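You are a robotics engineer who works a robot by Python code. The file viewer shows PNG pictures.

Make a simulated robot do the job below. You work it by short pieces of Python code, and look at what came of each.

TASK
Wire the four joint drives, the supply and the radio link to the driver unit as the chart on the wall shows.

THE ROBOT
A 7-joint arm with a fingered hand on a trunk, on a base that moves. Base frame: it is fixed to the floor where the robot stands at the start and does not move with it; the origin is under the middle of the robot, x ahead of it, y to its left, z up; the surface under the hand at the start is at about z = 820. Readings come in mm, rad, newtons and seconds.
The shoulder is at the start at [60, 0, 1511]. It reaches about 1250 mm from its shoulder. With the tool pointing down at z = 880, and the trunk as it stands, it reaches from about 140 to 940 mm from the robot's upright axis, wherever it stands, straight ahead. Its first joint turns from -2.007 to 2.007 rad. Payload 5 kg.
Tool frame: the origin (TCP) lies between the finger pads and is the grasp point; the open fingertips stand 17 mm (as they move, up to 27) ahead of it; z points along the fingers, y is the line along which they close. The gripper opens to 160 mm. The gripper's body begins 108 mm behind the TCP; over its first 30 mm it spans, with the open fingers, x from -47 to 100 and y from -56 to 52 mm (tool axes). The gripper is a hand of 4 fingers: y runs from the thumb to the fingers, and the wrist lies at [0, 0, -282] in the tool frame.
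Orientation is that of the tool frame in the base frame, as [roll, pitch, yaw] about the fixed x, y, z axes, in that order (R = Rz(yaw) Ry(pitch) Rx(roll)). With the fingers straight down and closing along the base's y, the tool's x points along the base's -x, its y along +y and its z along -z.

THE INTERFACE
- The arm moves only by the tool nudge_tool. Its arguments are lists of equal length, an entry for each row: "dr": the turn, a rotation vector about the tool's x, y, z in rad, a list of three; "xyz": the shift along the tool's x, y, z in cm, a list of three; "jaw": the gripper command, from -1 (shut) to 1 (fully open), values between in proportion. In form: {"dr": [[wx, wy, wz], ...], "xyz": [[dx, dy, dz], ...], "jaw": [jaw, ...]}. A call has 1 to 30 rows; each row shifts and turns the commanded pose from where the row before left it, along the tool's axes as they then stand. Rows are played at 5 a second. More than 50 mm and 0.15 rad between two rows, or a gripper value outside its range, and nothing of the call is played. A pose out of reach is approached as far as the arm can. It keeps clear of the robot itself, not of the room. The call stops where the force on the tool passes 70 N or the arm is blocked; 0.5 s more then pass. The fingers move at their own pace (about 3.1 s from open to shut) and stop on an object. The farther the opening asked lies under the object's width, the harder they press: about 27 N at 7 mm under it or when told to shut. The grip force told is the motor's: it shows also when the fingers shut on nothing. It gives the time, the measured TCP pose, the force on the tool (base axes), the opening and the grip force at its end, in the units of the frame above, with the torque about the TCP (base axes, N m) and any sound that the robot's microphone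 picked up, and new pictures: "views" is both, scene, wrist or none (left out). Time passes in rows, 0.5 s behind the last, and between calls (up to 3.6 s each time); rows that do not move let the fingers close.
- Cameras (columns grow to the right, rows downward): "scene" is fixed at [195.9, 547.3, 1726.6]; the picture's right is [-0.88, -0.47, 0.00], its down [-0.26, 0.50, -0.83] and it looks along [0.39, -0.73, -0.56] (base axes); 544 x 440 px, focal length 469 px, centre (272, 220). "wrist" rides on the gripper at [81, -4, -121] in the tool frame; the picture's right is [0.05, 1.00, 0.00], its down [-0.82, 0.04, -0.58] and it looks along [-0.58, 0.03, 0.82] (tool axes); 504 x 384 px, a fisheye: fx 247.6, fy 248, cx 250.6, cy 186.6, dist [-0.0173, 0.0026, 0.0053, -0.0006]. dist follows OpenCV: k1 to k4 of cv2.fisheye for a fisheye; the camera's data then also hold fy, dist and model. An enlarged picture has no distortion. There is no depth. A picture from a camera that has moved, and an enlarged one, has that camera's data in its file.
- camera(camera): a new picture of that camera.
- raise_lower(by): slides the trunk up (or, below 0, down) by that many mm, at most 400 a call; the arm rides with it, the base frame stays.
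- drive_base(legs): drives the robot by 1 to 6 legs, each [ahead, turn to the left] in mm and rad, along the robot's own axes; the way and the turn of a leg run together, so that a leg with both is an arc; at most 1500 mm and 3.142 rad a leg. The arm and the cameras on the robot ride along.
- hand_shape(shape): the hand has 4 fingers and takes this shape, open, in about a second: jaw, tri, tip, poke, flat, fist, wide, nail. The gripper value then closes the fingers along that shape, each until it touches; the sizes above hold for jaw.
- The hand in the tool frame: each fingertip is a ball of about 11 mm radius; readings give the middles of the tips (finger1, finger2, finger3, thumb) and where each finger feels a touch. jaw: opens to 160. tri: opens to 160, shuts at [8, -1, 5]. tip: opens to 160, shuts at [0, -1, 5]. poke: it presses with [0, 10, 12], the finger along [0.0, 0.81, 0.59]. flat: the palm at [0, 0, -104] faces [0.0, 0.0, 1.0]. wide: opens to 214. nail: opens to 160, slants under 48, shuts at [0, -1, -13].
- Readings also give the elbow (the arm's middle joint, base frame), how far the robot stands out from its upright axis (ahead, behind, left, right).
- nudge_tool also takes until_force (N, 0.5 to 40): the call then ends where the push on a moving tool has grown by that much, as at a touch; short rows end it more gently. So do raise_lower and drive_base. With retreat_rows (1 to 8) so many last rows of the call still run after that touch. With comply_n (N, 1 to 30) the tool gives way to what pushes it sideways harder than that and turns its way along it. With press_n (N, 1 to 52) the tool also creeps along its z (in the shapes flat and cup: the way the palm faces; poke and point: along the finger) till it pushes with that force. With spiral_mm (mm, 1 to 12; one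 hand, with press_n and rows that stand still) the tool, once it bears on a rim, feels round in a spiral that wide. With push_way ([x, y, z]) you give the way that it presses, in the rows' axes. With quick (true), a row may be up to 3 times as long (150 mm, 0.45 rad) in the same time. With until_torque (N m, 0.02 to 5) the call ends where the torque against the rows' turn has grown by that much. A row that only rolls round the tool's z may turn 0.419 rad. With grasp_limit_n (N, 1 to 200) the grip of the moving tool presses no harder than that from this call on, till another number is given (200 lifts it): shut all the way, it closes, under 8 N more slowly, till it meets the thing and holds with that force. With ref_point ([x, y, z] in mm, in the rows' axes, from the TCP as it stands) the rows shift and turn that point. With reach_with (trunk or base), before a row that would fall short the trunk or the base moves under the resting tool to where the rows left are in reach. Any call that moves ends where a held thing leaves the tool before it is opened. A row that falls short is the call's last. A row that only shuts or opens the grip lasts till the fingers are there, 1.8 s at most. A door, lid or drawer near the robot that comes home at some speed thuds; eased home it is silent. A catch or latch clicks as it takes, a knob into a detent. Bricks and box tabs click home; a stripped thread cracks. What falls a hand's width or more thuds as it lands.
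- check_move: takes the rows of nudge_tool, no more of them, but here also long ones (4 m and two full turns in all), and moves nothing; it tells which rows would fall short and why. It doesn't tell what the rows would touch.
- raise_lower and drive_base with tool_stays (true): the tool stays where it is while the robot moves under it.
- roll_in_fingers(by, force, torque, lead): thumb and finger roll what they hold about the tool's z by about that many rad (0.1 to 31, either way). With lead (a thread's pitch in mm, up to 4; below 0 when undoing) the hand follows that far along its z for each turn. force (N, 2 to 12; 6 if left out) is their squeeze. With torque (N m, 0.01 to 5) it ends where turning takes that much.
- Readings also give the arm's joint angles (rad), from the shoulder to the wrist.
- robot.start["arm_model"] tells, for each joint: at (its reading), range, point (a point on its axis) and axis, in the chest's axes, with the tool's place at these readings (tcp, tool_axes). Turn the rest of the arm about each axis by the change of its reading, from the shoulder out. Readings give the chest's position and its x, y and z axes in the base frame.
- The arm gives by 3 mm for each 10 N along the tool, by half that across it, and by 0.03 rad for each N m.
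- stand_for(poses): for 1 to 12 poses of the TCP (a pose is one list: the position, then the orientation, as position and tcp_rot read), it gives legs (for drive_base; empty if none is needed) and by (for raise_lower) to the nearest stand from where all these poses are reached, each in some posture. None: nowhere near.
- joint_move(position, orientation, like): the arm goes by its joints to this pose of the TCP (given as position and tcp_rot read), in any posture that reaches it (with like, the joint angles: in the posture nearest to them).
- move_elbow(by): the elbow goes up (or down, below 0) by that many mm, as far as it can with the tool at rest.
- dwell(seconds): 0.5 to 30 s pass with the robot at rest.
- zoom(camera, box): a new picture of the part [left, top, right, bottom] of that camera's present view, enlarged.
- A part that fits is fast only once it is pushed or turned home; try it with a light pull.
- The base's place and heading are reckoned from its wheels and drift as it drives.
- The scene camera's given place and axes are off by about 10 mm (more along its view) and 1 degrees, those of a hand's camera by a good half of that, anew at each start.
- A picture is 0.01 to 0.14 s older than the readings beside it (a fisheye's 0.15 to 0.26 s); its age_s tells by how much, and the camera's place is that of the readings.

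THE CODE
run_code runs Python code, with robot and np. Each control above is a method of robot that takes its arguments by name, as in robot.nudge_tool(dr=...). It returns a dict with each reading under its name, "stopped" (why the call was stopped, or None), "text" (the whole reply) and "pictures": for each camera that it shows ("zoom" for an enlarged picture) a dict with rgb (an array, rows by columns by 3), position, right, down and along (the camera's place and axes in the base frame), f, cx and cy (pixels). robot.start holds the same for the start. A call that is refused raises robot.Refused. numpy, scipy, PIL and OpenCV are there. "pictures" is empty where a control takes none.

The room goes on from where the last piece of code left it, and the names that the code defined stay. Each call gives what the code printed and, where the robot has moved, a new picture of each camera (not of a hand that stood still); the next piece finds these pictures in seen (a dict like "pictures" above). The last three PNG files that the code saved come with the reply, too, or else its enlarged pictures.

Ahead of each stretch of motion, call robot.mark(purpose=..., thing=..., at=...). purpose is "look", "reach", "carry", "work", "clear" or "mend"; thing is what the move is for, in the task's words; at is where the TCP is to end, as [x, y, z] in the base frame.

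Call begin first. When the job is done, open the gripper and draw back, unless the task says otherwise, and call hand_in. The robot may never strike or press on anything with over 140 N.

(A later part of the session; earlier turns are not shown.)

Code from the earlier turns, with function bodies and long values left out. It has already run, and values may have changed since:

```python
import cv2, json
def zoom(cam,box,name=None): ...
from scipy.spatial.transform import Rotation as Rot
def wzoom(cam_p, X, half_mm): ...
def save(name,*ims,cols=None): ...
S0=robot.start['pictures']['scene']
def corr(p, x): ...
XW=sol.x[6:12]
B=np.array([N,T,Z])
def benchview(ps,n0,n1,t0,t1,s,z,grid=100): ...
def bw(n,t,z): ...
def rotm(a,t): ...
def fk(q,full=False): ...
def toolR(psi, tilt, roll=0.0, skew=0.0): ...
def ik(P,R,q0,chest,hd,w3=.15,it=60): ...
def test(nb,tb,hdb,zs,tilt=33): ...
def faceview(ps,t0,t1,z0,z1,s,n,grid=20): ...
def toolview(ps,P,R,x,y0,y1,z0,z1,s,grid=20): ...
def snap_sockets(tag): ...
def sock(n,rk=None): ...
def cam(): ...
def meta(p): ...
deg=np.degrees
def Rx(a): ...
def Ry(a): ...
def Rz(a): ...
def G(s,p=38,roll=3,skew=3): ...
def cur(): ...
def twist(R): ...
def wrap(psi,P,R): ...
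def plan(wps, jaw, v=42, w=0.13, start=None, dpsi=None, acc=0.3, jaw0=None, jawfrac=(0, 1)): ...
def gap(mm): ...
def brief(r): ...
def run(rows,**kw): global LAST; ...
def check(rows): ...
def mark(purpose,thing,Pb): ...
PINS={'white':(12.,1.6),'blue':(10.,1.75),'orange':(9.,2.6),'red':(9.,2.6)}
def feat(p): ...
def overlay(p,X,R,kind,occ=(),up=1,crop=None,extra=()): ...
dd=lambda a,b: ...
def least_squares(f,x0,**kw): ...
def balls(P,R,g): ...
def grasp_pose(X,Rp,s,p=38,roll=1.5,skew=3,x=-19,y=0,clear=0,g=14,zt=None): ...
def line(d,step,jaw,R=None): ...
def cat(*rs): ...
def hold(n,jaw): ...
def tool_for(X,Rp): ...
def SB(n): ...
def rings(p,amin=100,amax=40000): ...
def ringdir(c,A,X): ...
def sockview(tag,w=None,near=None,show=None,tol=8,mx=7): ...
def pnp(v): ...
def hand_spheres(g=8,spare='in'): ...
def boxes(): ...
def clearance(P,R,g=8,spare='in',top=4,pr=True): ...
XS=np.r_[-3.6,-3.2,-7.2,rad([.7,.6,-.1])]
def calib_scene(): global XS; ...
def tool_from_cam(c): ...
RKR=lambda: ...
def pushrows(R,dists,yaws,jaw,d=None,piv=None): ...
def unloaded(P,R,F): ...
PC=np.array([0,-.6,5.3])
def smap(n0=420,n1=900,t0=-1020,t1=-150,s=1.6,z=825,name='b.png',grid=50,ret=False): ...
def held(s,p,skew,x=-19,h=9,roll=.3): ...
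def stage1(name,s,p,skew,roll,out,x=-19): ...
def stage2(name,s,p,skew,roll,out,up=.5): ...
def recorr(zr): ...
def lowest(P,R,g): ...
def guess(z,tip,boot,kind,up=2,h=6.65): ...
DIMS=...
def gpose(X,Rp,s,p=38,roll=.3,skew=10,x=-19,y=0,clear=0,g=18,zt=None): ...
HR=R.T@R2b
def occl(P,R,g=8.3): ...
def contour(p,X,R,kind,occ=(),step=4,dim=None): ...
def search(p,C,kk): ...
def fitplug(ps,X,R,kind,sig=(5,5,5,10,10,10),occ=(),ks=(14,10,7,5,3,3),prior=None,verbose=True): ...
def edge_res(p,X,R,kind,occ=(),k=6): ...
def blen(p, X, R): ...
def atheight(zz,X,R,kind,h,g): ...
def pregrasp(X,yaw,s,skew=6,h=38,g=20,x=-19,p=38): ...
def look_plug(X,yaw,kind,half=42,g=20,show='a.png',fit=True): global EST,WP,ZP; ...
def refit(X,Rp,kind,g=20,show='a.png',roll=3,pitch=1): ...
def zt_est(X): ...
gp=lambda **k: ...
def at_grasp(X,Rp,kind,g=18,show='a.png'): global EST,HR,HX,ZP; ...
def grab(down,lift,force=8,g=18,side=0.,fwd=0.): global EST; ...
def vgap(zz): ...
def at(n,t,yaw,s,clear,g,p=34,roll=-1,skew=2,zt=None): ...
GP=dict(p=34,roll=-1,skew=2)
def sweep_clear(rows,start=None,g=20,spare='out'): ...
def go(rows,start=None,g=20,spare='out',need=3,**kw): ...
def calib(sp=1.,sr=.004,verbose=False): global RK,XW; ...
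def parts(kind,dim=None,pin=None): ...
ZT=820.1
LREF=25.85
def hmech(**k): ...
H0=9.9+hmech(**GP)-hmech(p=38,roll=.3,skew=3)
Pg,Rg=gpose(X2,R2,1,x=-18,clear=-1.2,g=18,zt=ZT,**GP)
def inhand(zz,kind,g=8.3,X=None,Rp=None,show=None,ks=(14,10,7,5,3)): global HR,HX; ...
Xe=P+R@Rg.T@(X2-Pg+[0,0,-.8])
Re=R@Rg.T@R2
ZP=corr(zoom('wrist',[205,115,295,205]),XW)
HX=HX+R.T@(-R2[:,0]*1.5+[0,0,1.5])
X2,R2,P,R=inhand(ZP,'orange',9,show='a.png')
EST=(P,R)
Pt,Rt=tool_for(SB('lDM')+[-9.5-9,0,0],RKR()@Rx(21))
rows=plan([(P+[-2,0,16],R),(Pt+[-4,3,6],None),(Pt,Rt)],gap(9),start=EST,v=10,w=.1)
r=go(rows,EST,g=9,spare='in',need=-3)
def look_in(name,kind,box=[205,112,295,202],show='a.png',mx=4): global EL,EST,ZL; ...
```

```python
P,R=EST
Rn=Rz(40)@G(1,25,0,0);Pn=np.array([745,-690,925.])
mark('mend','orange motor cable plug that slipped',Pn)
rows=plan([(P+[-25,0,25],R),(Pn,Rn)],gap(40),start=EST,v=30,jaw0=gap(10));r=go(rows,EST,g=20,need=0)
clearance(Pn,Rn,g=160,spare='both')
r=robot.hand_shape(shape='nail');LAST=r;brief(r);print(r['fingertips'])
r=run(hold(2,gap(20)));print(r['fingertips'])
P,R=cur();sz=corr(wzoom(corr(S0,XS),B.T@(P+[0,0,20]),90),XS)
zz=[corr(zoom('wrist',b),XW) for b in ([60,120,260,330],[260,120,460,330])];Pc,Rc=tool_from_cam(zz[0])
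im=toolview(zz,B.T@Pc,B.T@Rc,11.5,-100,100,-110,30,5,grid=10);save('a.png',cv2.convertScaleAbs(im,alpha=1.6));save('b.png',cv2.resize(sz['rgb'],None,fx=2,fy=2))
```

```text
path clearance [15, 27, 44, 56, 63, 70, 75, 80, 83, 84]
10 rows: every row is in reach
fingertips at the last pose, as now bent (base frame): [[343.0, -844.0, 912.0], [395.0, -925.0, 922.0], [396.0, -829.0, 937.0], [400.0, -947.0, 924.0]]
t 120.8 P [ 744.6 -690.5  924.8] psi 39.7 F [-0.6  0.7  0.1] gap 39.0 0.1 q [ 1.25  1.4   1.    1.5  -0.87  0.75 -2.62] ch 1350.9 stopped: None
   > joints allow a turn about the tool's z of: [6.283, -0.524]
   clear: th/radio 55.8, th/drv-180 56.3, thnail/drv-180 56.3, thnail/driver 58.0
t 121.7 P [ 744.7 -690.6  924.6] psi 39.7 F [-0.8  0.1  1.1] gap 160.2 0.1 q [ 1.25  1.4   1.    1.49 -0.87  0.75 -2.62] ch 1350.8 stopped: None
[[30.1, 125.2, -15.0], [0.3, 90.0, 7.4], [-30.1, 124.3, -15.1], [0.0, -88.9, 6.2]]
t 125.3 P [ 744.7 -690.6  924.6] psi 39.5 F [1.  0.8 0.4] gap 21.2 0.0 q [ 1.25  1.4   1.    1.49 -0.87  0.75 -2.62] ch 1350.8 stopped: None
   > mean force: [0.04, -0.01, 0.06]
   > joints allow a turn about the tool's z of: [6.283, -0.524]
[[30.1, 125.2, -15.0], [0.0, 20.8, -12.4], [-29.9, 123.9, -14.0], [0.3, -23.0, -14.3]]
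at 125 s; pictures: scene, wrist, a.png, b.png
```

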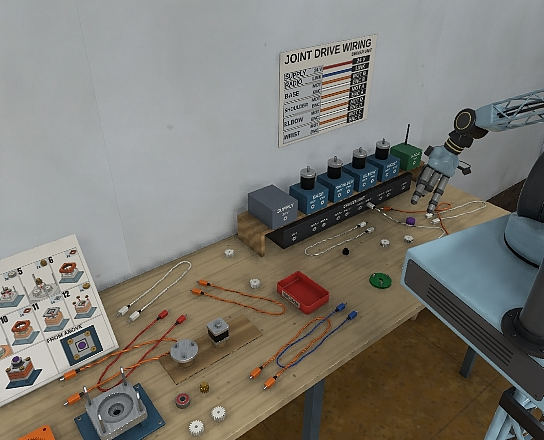

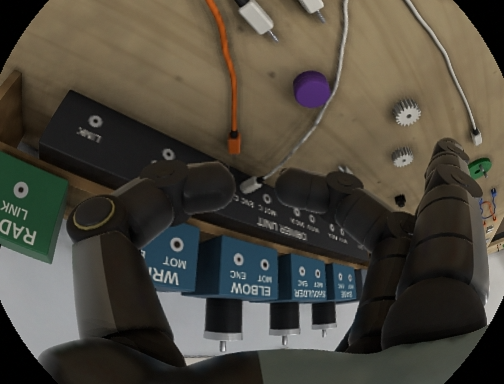

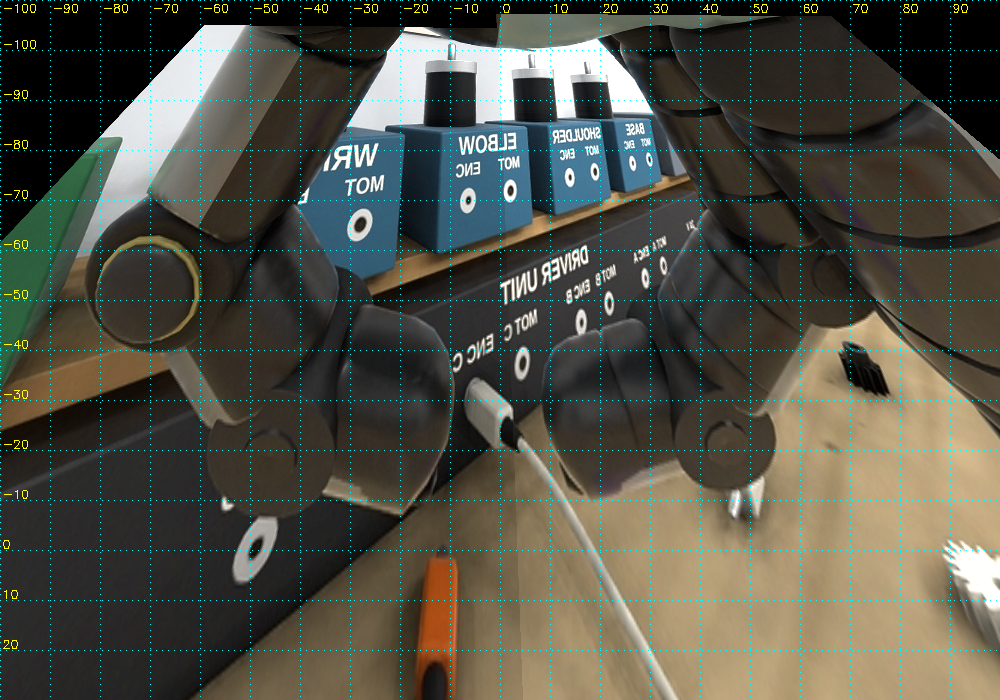

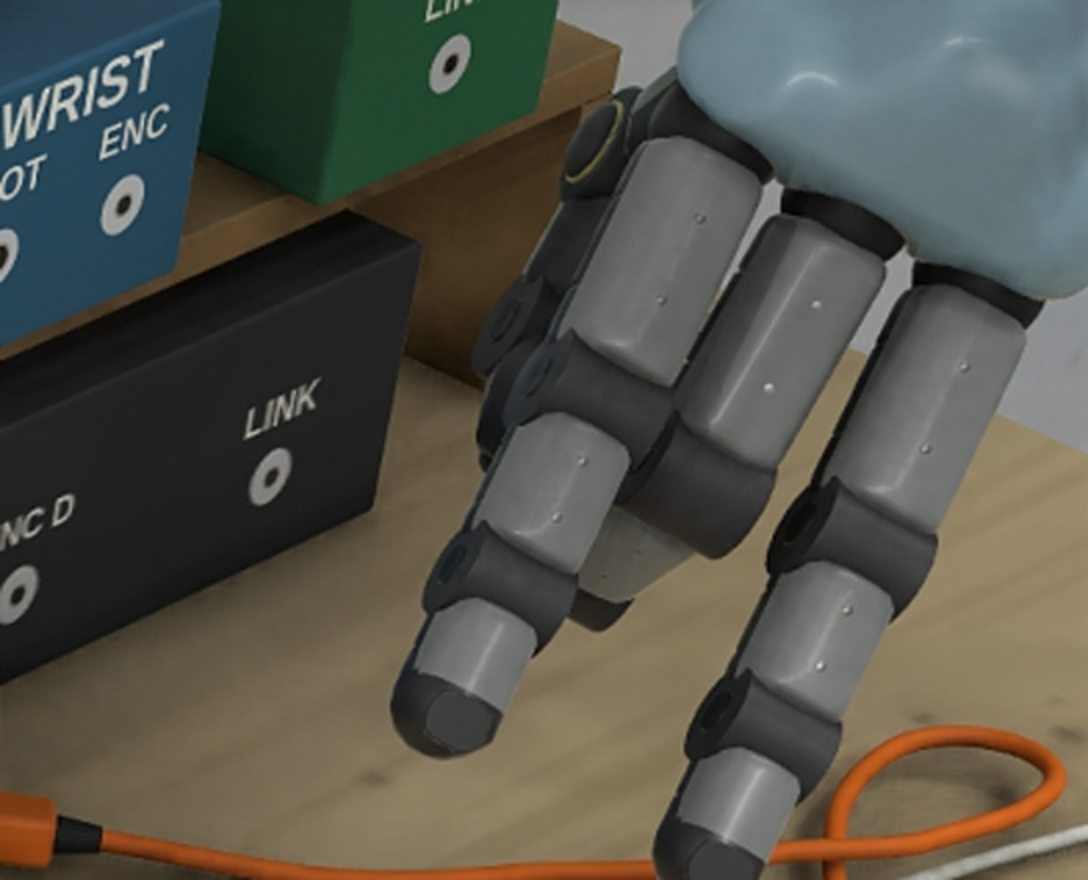

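```python
SHAPE='nail'
def hand_spheres(g=8,spare='in'):
    S=[]
    def cap(a,b,ra,rb,nm,k=5):
        for f_ in np.linspace(0,1,k): S.append((np.array(a,float)*(1-f_)+np.array(b,float)*f_,ra*(1-f_)+rb*f_,nm))
    h=g/2
    if SHAPE=='tip':
        F=[(h+10,6),(h+29,-16),(55+h*.3,-53),(37,-110)];Th=[(-h-12.5,4.5),(-h-23,-18),(-56-h*.4,-50),(-33,-108)];nf=(h+8.5,17.7);nt=(-h-14.5,18.)
    else:
        F=[(h+10.3,-12.4),(h+34.5,-21),(62+h*.4,-55),(37,-110)];Th=[(-h-12.5,-14.3),(-h-35.5,-20),(-65-h*.5,-51),(-33,-108)];nf=(h+3.5,-2.8);nt=(-h-3,-5)
    for J,rr,nm in((F,(11,11,12,13),'f2'),(Th,(13,13,15,16),'th')):
        for i in range(3): cap((0,*J[i]),(0,*J[i+1]),rr[i],rr[i+1],nm)
    for x in(-7,0,7): S.append((np.array([x,*nt]),1.3,'thnail'));S.append((np.array([x*.85,*nf]),1.2,'f2nail'))
    for x in(-30.3,30.3):
        for md in (['in','out'] if spare=='both' else [spare]):
            J=[(94,4.3),(93,-19),(78,-56),(37,-110)] if md=='in' else [(124,-14.5),(111,-29),(89,-62),(37,-110)]
            for a,b,ra,rb in zip(J[:-1],J[1:],(11,11,12),(11,12,13)): cap((x,*a),(x,*b),ra,rb,'spare')
            for dx in(-6,6): S.append((np.array([x+dx,*((101,14.3) if md=='in' else (134,-11))]),1.2,'sparenail'))
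    for x in(-28,0,28):
        for y in(-34,0,32):
            for z_ in(-120,-148): S.append((np.array([x,y,z_],float),21,'palm'))
    for z_ in(-128,-150): S.append((np.array([-56,0,z_],float),13,'box'))
    S.append((np.array([90,-2,-138.]),17,'cam'));S.append((np.array([65,-2,-140.]),7,'cam'))
    for z_,r_ in((-190,33),(-230,45),(-282,52)): S.append((np.array([0,0,z_],float),r_,'wrist'))
    return np.array([s[0] for s in S]),np.array([s[1] for s in S]),[s[2] for s in S]
PCN=np.array([0,-.6,-13.3])
def npose(X,yaw,s,p=20,roll=4,skew=0,x=-18,y=0,clear=0,g=20,zt=None):
    zt=ZT if zt is None else zt;Ry_=Rz(yaw);R=Ry_@G(s,p,roll,skew);P=np.r_[X[:2],830.]+Ry_@np.array([x,y,0])-R@PCN
    C,rr,nm=hand_spheres(g,'out');h=(C@R.T+P)[:,2]-rr
    P[2]+=zt+clear-min(v for v,n in zip(h,nm) if n in('thnail','f2nail','th','f2'));return P,R
v=sockview('nail0',mx=5);e=pnp(v);wc=corr(corr(cam(),XW),e)
ZP=corr(corr(wzoom(wc,bw(838,-642,827),38),XW),e);EST=tool_from_cam(ZP);save('a.png',cv2.resize(ZP['rgb'],None,fx=2,fy=2))
smap(n0=520,n1=900,t0=-1000,t1=-450,s=2.4)
```

```text
pnp ['lDE', 'lL', 'uEE', 'uEM', 'uL', 'uWM'] cost 1.1 shift [-0.1 -0.2 -0.3] turn [ 0.13 -0.03  0.05]
at 125 s; pictures: a.png, b.png
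```

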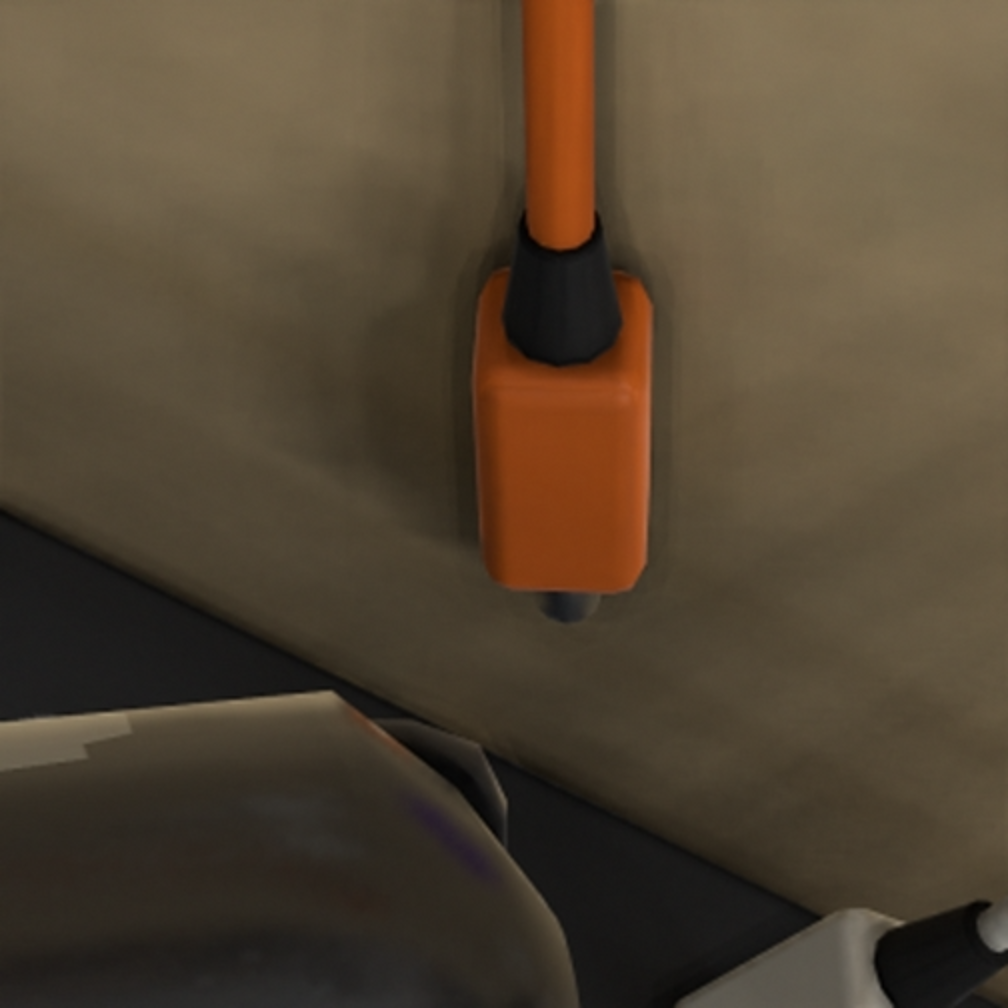

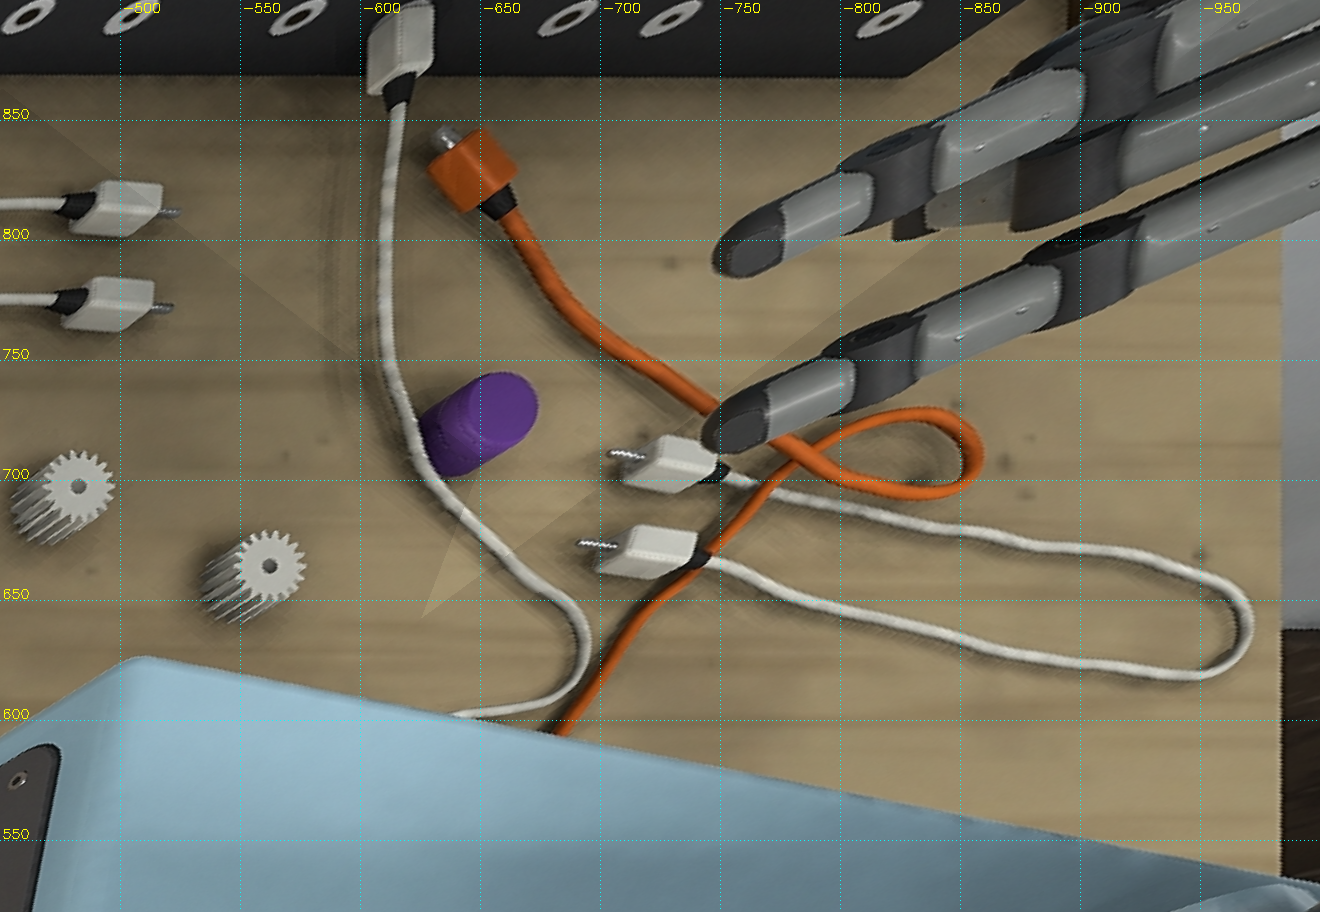

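```python
import inspect, types
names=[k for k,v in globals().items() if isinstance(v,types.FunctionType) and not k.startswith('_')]
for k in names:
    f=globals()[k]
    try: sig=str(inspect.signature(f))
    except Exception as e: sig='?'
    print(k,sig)
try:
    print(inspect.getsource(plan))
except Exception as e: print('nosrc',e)
a=robot.camera(camera='scene'); b=robot.camera(camera='wrist')
from PIL import Image
Image.fromarray(a['pictures']['scene']['rgb']).resize((1088,880),Image.LANCZOS).save('s.png')
Image.fromarray(b['pictures']['wrist']['rgb']).resize((1008,768),Image.LANCZOS).save('w.png')
print(b['text'])
```

```text
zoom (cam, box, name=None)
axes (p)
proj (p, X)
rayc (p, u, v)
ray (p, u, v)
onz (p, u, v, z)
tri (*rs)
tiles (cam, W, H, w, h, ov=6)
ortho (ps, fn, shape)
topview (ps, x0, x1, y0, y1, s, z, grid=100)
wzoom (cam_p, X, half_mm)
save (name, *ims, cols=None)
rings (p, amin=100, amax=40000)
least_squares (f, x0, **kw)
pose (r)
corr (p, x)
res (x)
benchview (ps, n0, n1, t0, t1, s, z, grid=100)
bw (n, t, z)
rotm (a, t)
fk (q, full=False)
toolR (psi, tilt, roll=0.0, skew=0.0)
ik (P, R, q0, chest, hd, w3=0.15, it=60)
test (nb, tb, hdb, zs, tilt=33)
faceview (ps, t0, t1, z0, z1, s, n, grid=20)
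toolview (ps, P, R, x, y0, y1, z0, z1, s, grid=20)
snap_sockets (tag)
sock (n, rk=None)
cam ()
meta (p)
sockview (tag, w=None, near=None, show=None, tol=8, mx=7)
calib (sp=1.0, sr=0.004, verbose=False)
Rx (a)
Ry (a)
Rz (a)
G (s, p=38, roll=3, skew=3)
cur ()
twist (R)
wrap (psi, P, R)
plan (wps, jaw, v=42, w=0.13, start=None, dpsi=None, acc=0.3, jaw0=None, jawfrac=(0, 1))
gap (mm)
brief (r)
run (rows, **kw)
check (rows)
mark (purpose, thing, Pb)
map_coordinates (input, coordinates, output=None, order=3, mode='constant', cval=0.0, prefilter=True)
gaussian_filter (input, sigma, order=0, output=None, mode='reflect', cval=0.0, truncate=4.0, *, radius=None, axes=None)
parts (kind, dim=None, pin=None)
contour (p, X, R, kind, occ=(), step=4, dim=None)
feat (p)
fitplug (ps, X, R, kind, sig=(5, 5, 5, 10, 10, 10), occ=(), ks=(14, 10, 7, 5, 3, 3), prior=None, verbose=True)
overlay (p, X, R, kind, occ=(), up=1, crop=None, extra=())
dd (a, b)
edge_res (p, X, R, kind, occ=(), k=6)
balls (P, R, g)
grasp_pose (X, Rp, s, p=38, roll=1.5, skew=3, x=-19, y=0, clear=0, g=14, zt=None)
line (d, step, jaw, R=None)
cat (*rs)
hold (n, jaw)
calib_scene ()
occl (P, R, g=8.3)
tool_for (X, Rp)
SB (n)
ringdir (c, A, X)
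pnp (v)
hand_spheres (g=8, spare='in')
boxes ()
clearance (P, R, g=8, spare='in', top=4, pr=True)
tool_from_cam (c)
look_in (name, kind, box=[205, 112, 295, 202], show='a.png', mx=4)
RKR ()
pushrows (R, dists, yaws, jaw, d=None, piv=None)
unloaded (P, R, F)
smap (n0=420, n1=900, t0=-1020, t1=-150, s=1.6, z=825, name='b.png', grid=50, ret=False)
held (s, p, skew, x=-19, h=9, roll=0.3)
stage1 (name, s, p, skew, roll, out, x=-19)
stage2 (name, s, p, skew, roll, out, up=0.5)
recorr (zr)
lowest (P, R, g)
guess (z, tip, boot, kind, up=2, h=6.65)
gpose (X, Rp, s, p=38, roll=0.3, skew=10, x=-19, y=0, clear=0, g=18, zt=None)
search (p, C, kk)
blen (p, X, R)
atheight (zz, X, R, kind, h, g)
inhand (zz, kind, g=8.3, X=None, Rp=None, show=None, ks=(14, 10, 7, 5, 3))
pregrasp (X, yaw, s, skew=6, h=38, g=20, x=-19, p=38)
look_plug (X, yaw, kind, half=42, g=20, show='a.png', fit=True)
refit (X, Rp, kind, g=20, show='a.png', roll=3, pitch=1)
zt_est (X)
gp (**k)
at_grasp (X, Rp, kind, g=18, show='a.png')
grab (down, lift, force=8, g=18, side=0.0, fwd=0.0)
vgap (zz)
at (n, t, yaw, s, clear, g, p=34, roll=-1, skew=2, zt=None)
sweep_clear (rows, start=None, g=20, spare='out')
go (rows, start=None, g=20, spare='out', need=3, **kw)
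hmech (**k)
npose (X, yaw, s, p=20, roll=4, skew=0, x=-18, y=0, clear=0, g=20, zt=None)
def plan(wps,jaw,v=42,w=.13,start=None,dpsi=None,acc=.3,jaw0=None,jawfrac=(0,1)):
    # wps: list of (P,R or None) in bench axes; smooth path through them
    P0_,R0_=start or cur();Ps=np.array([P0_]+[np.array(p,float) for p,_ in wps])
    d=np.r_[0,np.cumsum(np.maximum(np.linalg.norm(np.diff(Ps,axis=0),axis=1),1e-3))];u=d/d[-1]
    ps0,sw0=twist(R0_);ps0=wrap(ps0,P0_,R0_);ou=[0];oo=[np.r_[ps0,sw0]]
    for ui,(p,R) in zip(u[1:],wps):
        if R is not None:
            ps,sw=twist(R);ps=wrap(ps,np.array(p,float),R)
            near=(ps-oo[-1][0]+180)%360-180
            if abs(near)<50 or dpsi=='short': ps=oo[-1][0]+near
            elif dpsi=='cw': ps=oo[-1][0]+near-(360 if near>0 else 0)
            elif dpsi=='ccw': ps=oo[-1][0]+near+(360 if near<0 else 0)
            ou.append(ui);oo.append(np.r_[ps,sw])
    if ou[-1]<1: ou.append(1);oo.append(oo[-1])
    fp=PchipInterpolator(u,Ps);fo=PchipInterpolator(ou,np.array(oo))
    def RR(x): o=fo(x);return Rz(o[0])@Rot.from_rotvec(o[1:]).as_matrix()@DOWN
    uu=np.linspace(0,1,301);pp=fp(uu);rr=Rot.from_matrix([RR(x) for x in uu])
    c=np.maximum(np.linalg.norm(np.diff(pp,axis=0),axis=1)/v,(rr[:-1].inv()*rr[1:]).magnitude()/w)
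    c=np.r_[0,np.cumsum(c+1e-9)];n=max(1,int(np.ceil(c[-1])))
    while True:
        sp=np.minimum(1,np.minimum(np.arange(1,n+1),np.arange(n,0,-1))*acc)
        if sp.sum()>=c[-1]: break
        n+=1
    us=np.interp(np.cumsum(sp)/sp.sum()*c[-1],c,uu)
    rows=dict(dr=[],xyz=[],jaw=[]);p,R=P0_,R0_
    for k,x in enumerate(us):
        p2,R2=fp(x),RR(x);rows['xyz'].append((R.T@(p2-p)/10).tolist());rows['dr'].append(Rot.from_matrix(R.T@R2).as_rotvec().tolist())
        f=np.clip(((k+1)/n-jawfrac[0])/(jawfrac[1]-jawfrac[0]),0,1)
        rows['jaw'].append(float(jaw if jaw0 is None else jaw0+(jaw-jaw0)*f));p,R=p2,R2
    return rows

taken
at 125 s; pictures: s.png, w.png
```

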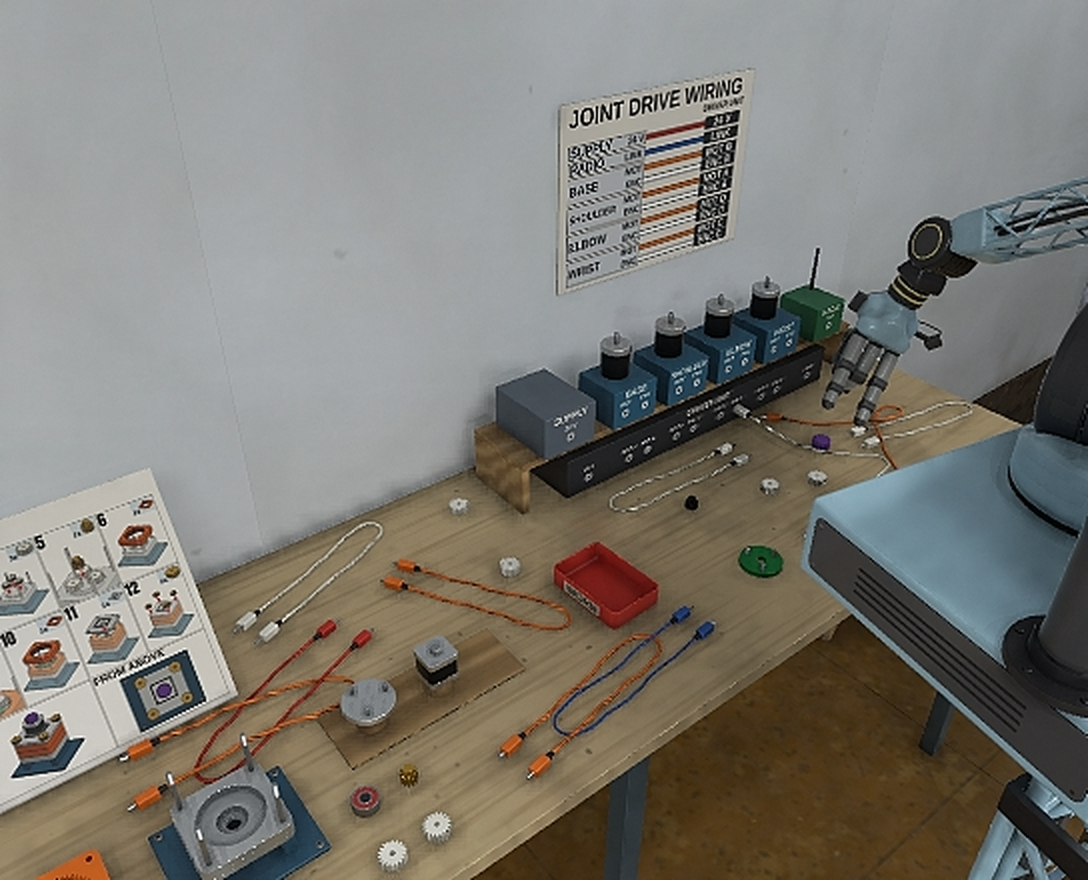

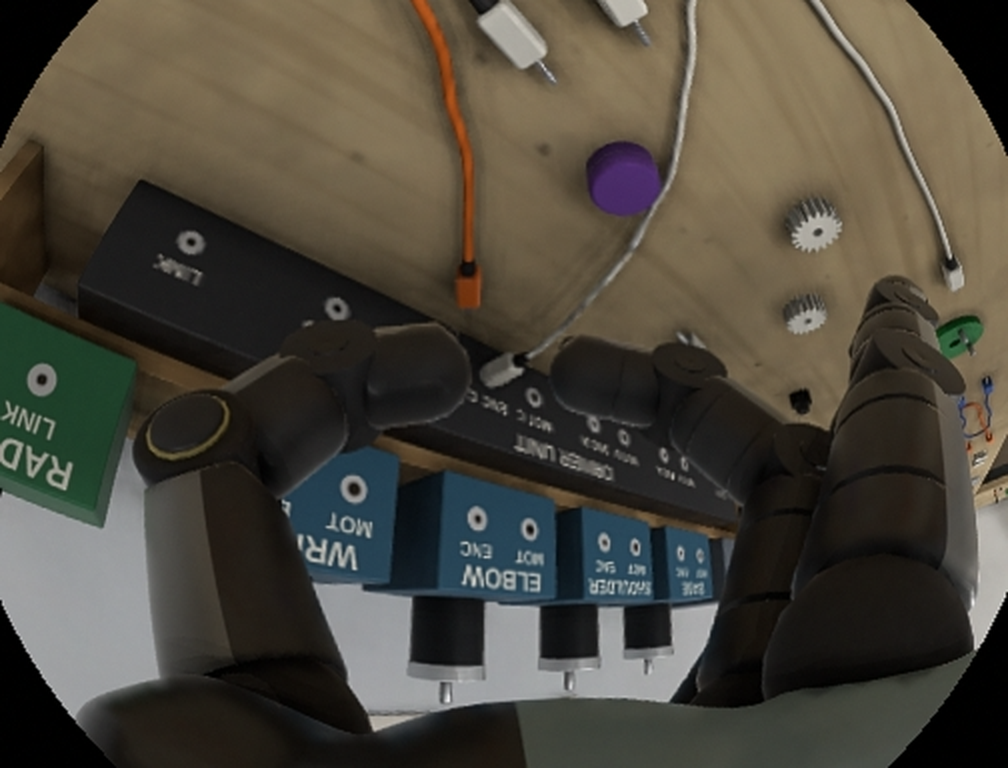

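```python
ps=smap(500,900,-950,-450,2.0,name=None,ret=True)
im1=benchview(ps,500,900,-950,-450,2.0,825,grid=50)
w=corr(cam(),XW)
zs=[corr(zoom('wrist',b),XW) for b in([120,0,260,110],[240,0,380,110],[150,90,290,200],[270,90,410,200],[40,0,160,110])]
im2=benchview(zs,640,900,-850,-550,3.0,825,grid=50)
save('b.png',im1,im2)
X,Rp=guess(ZP,(568,620),(560,235),'orange');print(X,Rot.from_matrix(Rp).as_euler('xyz',degrees=True))
XP,RP=refit(X,Rp,'orange',21)
```

```text
[ 838.1 -637.   826.8] [ 0.   0.  39.4]
plug [ 838.7 -636.5  825.4] rpy [ 0.4 -0.4 39.4] z by length 833.9 tool z cam/read 924.3 924.6
at 125 s; pictures: b.png, a.png
```

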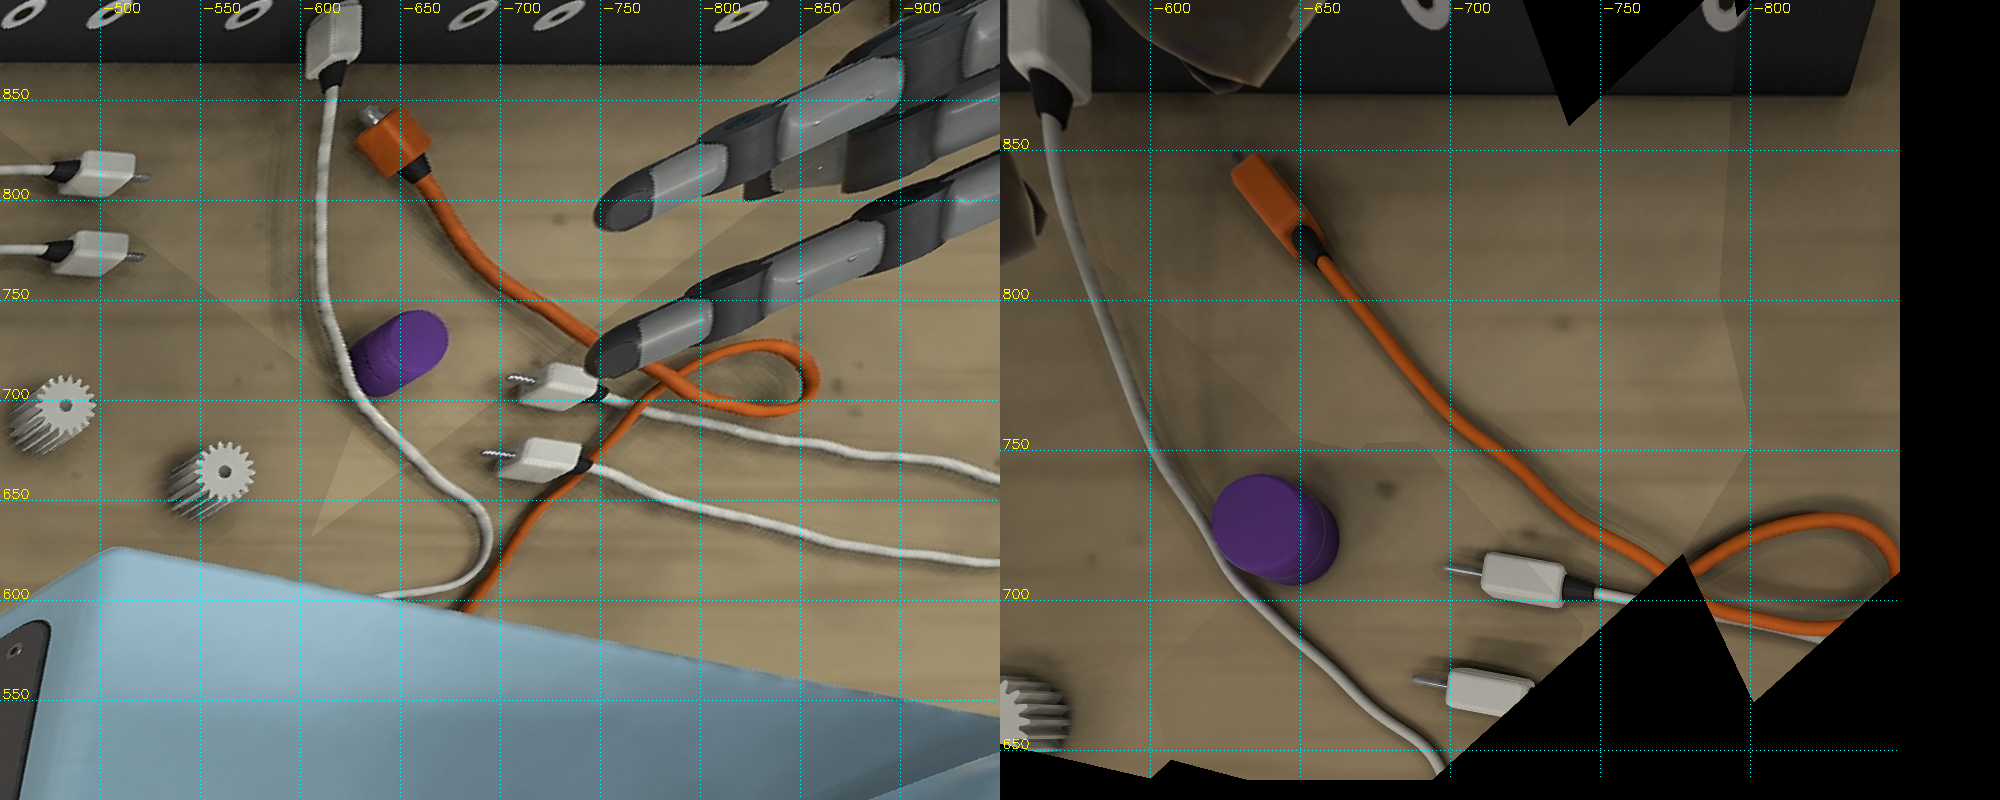

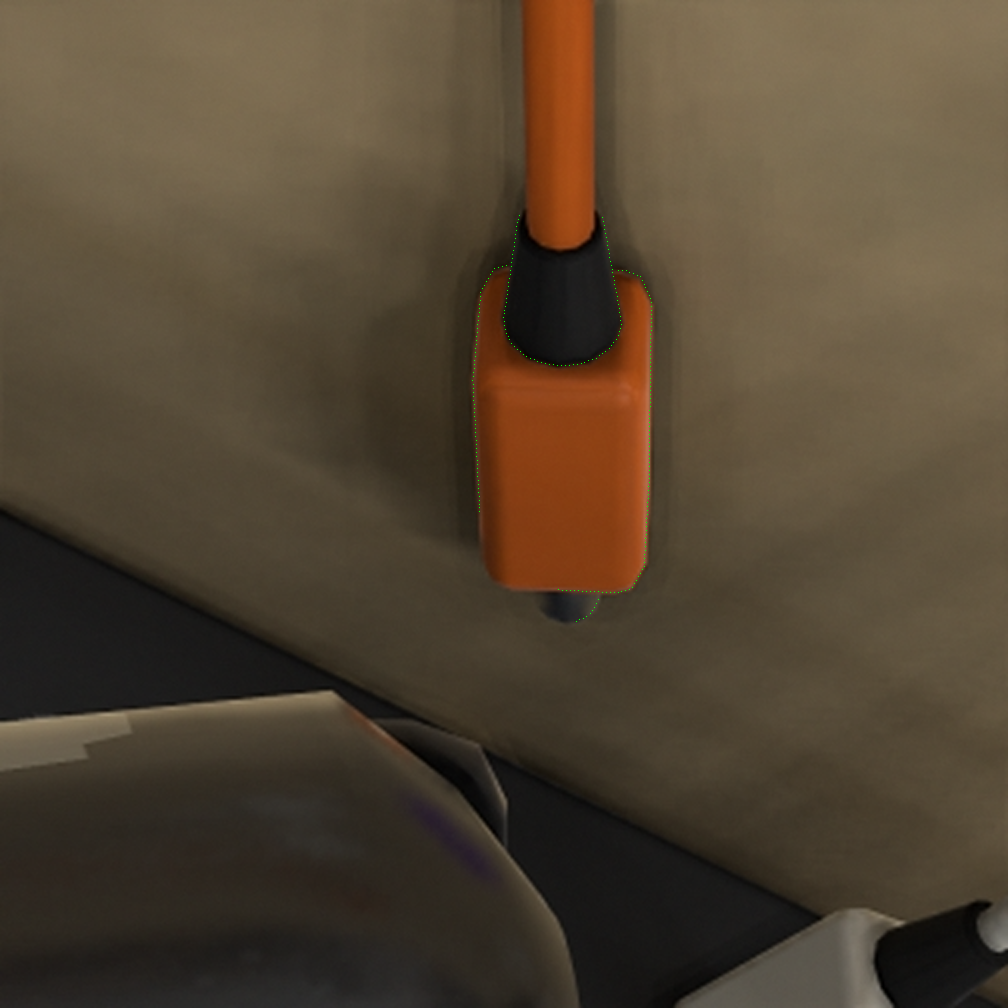

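```python
XP=np.array([838.4,-636.8,826.6])
def nheld(s,p,skew,x,h=6.5,roll=4):
    Rt=G(s,p,roll,skew);Pt=np.array([x,0,h])-Rt@PCN;return Rt.T@(-Pt),Rt.T
for p in(18,22,26):
  for sk in(-4,0,3):
    P,R=npose(XP,39.4,1,p=p,roll=4,skew=sk,x=-21,g=19);print(p,sk,P,end='');clearance(P,R,19,'out',top=5)
for p in(18,22,26):
  for sk in(8,11,14):
    for ro in(15,25,30):
        hx,hr=nheld(1,p,sk,-21);Rt=RKR()@Rx(ro)@hr.T
        for out in(3.5,):
            P=SB('lDM')+[-out,0,0]-Rt@hx;print(p,sk,ro,out,end='');clearance(P,Rt,9,'in',top=4)
```

```text
18 -4 [ 824.7 -646.5  821.1]   clear: th/table 0.1, thnail/table 1.4, f2nail/table 1.6, spare/table 3.1, f2/table 3.2
18 0 [ 824.4 -646.4  821.1]   clear: th/driver -1.0, th/table 0.1, thnail/table 1.4, f2nail/table 1.6, spare/table 3.1
18 3 [ 824.2 -646.3  821.1]   clear: th/driver -4.3, th/table 0.1, thnail/table 1.4, f2nail/table 1.6, spare/table 3.1
22 -4 [ 825.4 -646.1  821.4]   clear: th/table 0.1, spare/table 1.1, thnail/table 1.2, f2nail/table 1.4, f2/table 3.2
22 0 [ 825.1 -645.8  821.4]   clear: th/table 0.1, th/driver 0.9, spare/table 1.1, thnail/table 1.2, f2nail/table 1.4
22 3 [ 824.9 -645.7  821.4]   clear: th/driver -2.4, th/table 0.1, spare/table 1.1, thnail/table 1.2, f2nail/table 1.4
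26 -4 [ 826.1 -645.6  821.8]   clear: spare/table -0.8, th/table 0.1, thnail/table 1.0, f2nail/table 1.4, f2/table 3.3
26 0 [ 825.8 -645.3  821.8]   clear: spare/table -0.8, th/table 0.1, thnail/table 1.0, f2nail/table 1.4, th/driver 2.8
26 3 [ 825.5 -645.1  821.8]   clear: spare/table -0.8, th/driver -0.6, th/table 0.1, thnail/table 1.0, f2nail/table 1.4
18 8 15 3.5   clear: box/drv-180 -7.3, spare/driver -7.2, sparenail/driver -5.1, palm/drv-180 4.1
18 8 25 3.5   clear: box/drv-180 -7.3, spare/driver -7.2, sparenail/driver -4.8, spare/drv-60 0.5
18 8 30 3.5   clear: box/drv-180 -7.3, spare/driver -3.4, spare/drv-60 -1.7, th/table 0.2
18 11 15 3.5   clear: box/drv-180 -7.6, spare/driver -2.0, sparenail/driver 0.6, palm/drv-180 1.9
18 11 25 3.5   clear: box/drv-180 -7.6, spare/driver -2.0, sparenail/driver 0.6, palm/drv-180 2.4
18 11 30 3.5   clear: box/drv-180 -7.6, th/table 0.3, spare/driver 0.5, spare/drv-60 2.9
18 14 15 3.5   clear: box/drv-180 -7.8, palm/drv-180 -0.3, spare/driver 3.2, th/driver 3.9
18 14 25 3.5   clear: box/drv-180 -7.8, palm/drv-180 0.3, spare/driver 3.2, th/driver 3.9
18 14 30 3.5   clear: box/drv-180 -7.8, th/table 0.5, palm/drv-180 2.9, th/driver 3.9
22 8 15 3.5   clear: spare/driver -7.7, sparenail/driver -6.0, box/drv-180 1.5, spare/drv-60 6.1
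22 8 25 3.5   clear: spare/driver -7.4, sparenail/driver -2.1, spare/drv-60 1.0, box/drv-180 1.5
22 8 30 3.5   clear: spare/drv-60 -1.9, spare/driver -1.7, th/table 0.1, box/drv-180 1.5
22 11 15 3.5   clear: spare/driver -2.5, sparenail/driver -0.4, box/drv-180 1.1, th/driver 6.4
22 11 25 3.5   clear: spare/driver -2.3, sparenail/driver -0.4, box/drv-180 1.1, th/table 3.6
22 11 30 3.5   clear: th/table 0.2, box/drv-180 1.1, spare/driver 1.5, spare/drv-60 2.5
22 14 15 3.5   clear: box/drv-180 0.8, spare/driver 2.8, th/driver 4.3, sparenail/driver 5.3
22 14 25 3.5   clear: box/drv-180 0.8, spare/driver 2.9, th/table 3.8, th/driver 4.3
22 14 30 3.5   clear: th/table 0.3, box/drv-180 0.8, th/driver 4.3, spare/driver 5.7
26 8 15 3.5   clear: spare/driver -8.0, sparenail/driver -6.8, spare/drv-60 7.2, th/driver 8.9
26 8 25 3.5   clear: spare/driver -6.4, sparenail/driver 0.7, spare/drv-60 0.9, th/table 3.3
26 8 30 3.5   clear: spare/drv-60 -2.3, th/table -0.1, spare/driver 0.1, spare/shelf 2.0
26 11 15 3.5   clear: spare/driver -2.8, sparenail/driver -1.1, th/driver 6.8, box/drv-180 9.9
26 11 25 3.5   clear: spare/driver -1.9, sparenail/driver 1.3, th/table 3.4, spare/drv-60 5.3
26 11 30 3.5   clear: th/table -0.0, spare/drv-60 1.8, spare/driver 2.9, th/driver 6.8
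26 14 15 3.5   clear: spare/driver 2.5, sparenail/driver 4.6, th/driver 4.7, box/drv-180 9.4
26 14 25 3.5   clear: spare/driver 3.1, th/table 3.6, th/driver 4.7, sparenail/driver 5.3
26 14 30 3.5   clear: th/table 0.1, th/driver 4.7, spare/drv-60 6.2, spare/driver 6.7
at 125 s; pictures: none, as the robot has not moved
```

```python
PCT=np.array([0,-.6,5.3])
def setshape(s):
    global SHAPE,PC
    SHAPE=s;PC=PCT if s=='tip' else np.array(PCN,float)
setshape('nail')
def occl(P,R,g=8.3):
    C,rr,nm=hand_spheres(g,'in');return [(P+R@c,r+1.0) for c,r,n in zip(C,rr,nm) if n in('th','f2') and c[2]>-60]
def zbox(h=45):
    v=160 if SHAPE=='tip' else 183
    return [250-h,v-h,250+h,v+h]
def seat(kind,X=None,Rp=None,g=8.3,show='a.png',sig=(3,3,3,4,3,5),ks=(20,14,10,7,5,3,3),e=None):
    # fit of the plug between the fingers from an enlarged wrist picture
    global HX,HR,EST,ZP
    ZP=corr(zoom('wrist',zbox()),XW)
    if e is not None: ZP=corr(ZP,e)
    P,R=EST=tool_from_cam(ZP)
    X=P+R@HX if X is None else X;Rp=R@HR if Rp is None else Rp
    X,Rp=fitplug([ZP],X,Rp,kind,sig=sig,occ=occl(P,R,g),ks=ks,verbose=False)
    HX=R.T@(X-P);HR=R.T@Rp;yy=HR[1]
    print('plug',X,'rpy',Rot.from_matrix(Rp).as_euler('xyz',degrees=True),'| pinch in plug axes',HR.T@(PC-HX),'tool y in plug axes (skew,roll) %.1f %.1f'%(deg(np.arctan2(-yy[0],abs(yy[1]))),deg(np.arctan2(yy[2],abs(yy[1])))),'tilt %.1f'%deg(np.arctan2(HR[2,0],-HR[2,2])),'| tool',P)
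    if show: save(show,overlay(ZP,X,Rp,kind,occl(P,R,g),up=2))
    return X,Rp
P,R=npose(XP,39.4,1,p=20,roll=4,skew=-4,x=-19,g=19)
P0,R0=cur()
mark('mend','orange cable plug (dropped)',P)
rows=plan([(P+[-14,-9,32],R),(P+[0,0,4],R)],gap(19),v=30)
r=go(rows,g=20,need=1.5)
X,Rp=seat('orange',XP,Rz(39.4),g=19,sig=(4,4,.7,1,1,4))
```

```text
path clearance [80, 69, 53, 37, 24, 12, 6, 3]
8 rows: every row is in reach
fingertips at the last pose, as now bent (base frame): [[432.0, -811.0, 839.0], [481.0, -907.0, 839.0], [488.0, -802.0, 858.0], [489.0, -951.0, 838.0]]
t 127.4 P [ 827.  -642.3  826.9] psi 35.0 F [ 0.2 -0.5  0. ] gap 21.2 0.0 q [ 0.99  1.52  0.89  1.27 -0.87  0.74 -2.48] ch 1350.8 stopped: None
   > joints allow a turn about the tool's z of: [6.283, -0.698]
plug [ 839.6 -636.3  825.3] rpy [-0.  -0.6 39.7] | pinch in plug axes [-17.6   0.6  14. ] tool y in plug axes (skew,roll) -4.1 3.7 tilt 19.7 | tool [ 828.4 -643.3  826.7]
at 127 s; pictures: scene, wrist, a.png
```

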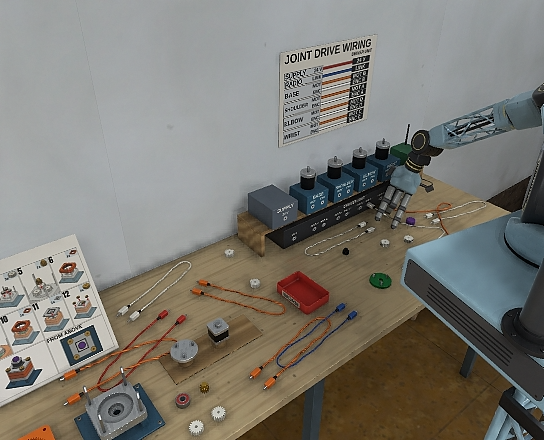

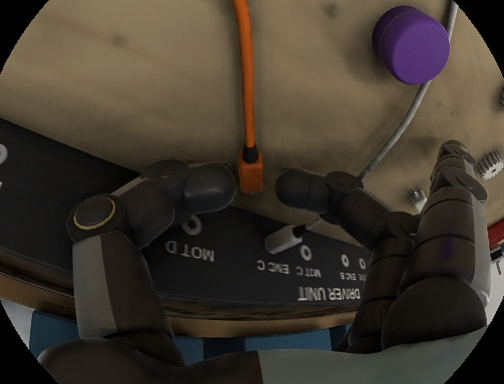

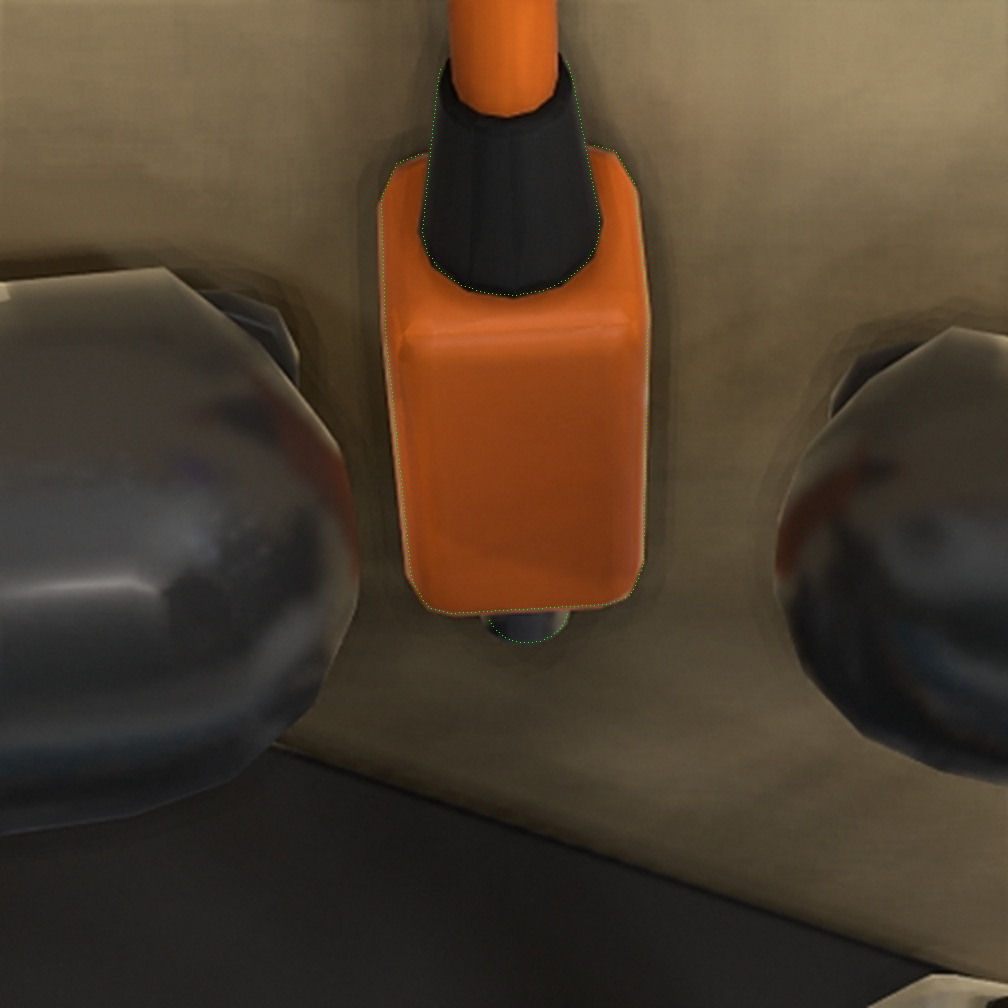

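```python
P,R=EST
d=-1.1*Rp[:,1]-1.2*Rp[:,0]+[0,0,-5]
r=run(cat(line(d,3,gap(19),R),line([0,0,-6],1,gap(19),R)),until_force=3)
print(r['fingertips'])
X,Rp=seat('orange',X,Rp,g=19,sig=(3,3,2,1,1,4))
```

```text
t 128.9 P [ 827.4 -643.8  821.6] psi 34.9 F [0.2 0.3 2.1] gap 19.8 0.1 q [ 0.99  1.52  0.89  1.26 -0.87  0.74 -2.49] ch 1350.8 stopped: stopped in row 5: the force on the tool changed by as much as was asked; the commanded pose now lies on the row's line, as far along as the tool got
   > touch: [-, -, -, [8.9, -22.7, -2.8]]
   > joints allow a turn about the tool's z of: [6.283, -0.524]
   > stopped in row 5: the force on the tool changed by as much as was asked; the commanded pose now lies on the row's line, as far along as the tool got
[[29.8, 123.1, -12.4], [0.0, 20.8, -12.4], [-29.9, 123.9, -14.0], [-0.1, -21.8, -14.0]]
plug [ 842.2 -635.   824.7] rpy [-0.1 -1.3 39.4] | pinch in plug axes [-21.9  -1.3  10.1] tool y in plug axes (skew,roll) -3.8 3.8 tilt 19.0 | tool [ 828.8 -646.1  821.9]
at 129 s; pictures: scene, wrist, a.png
```

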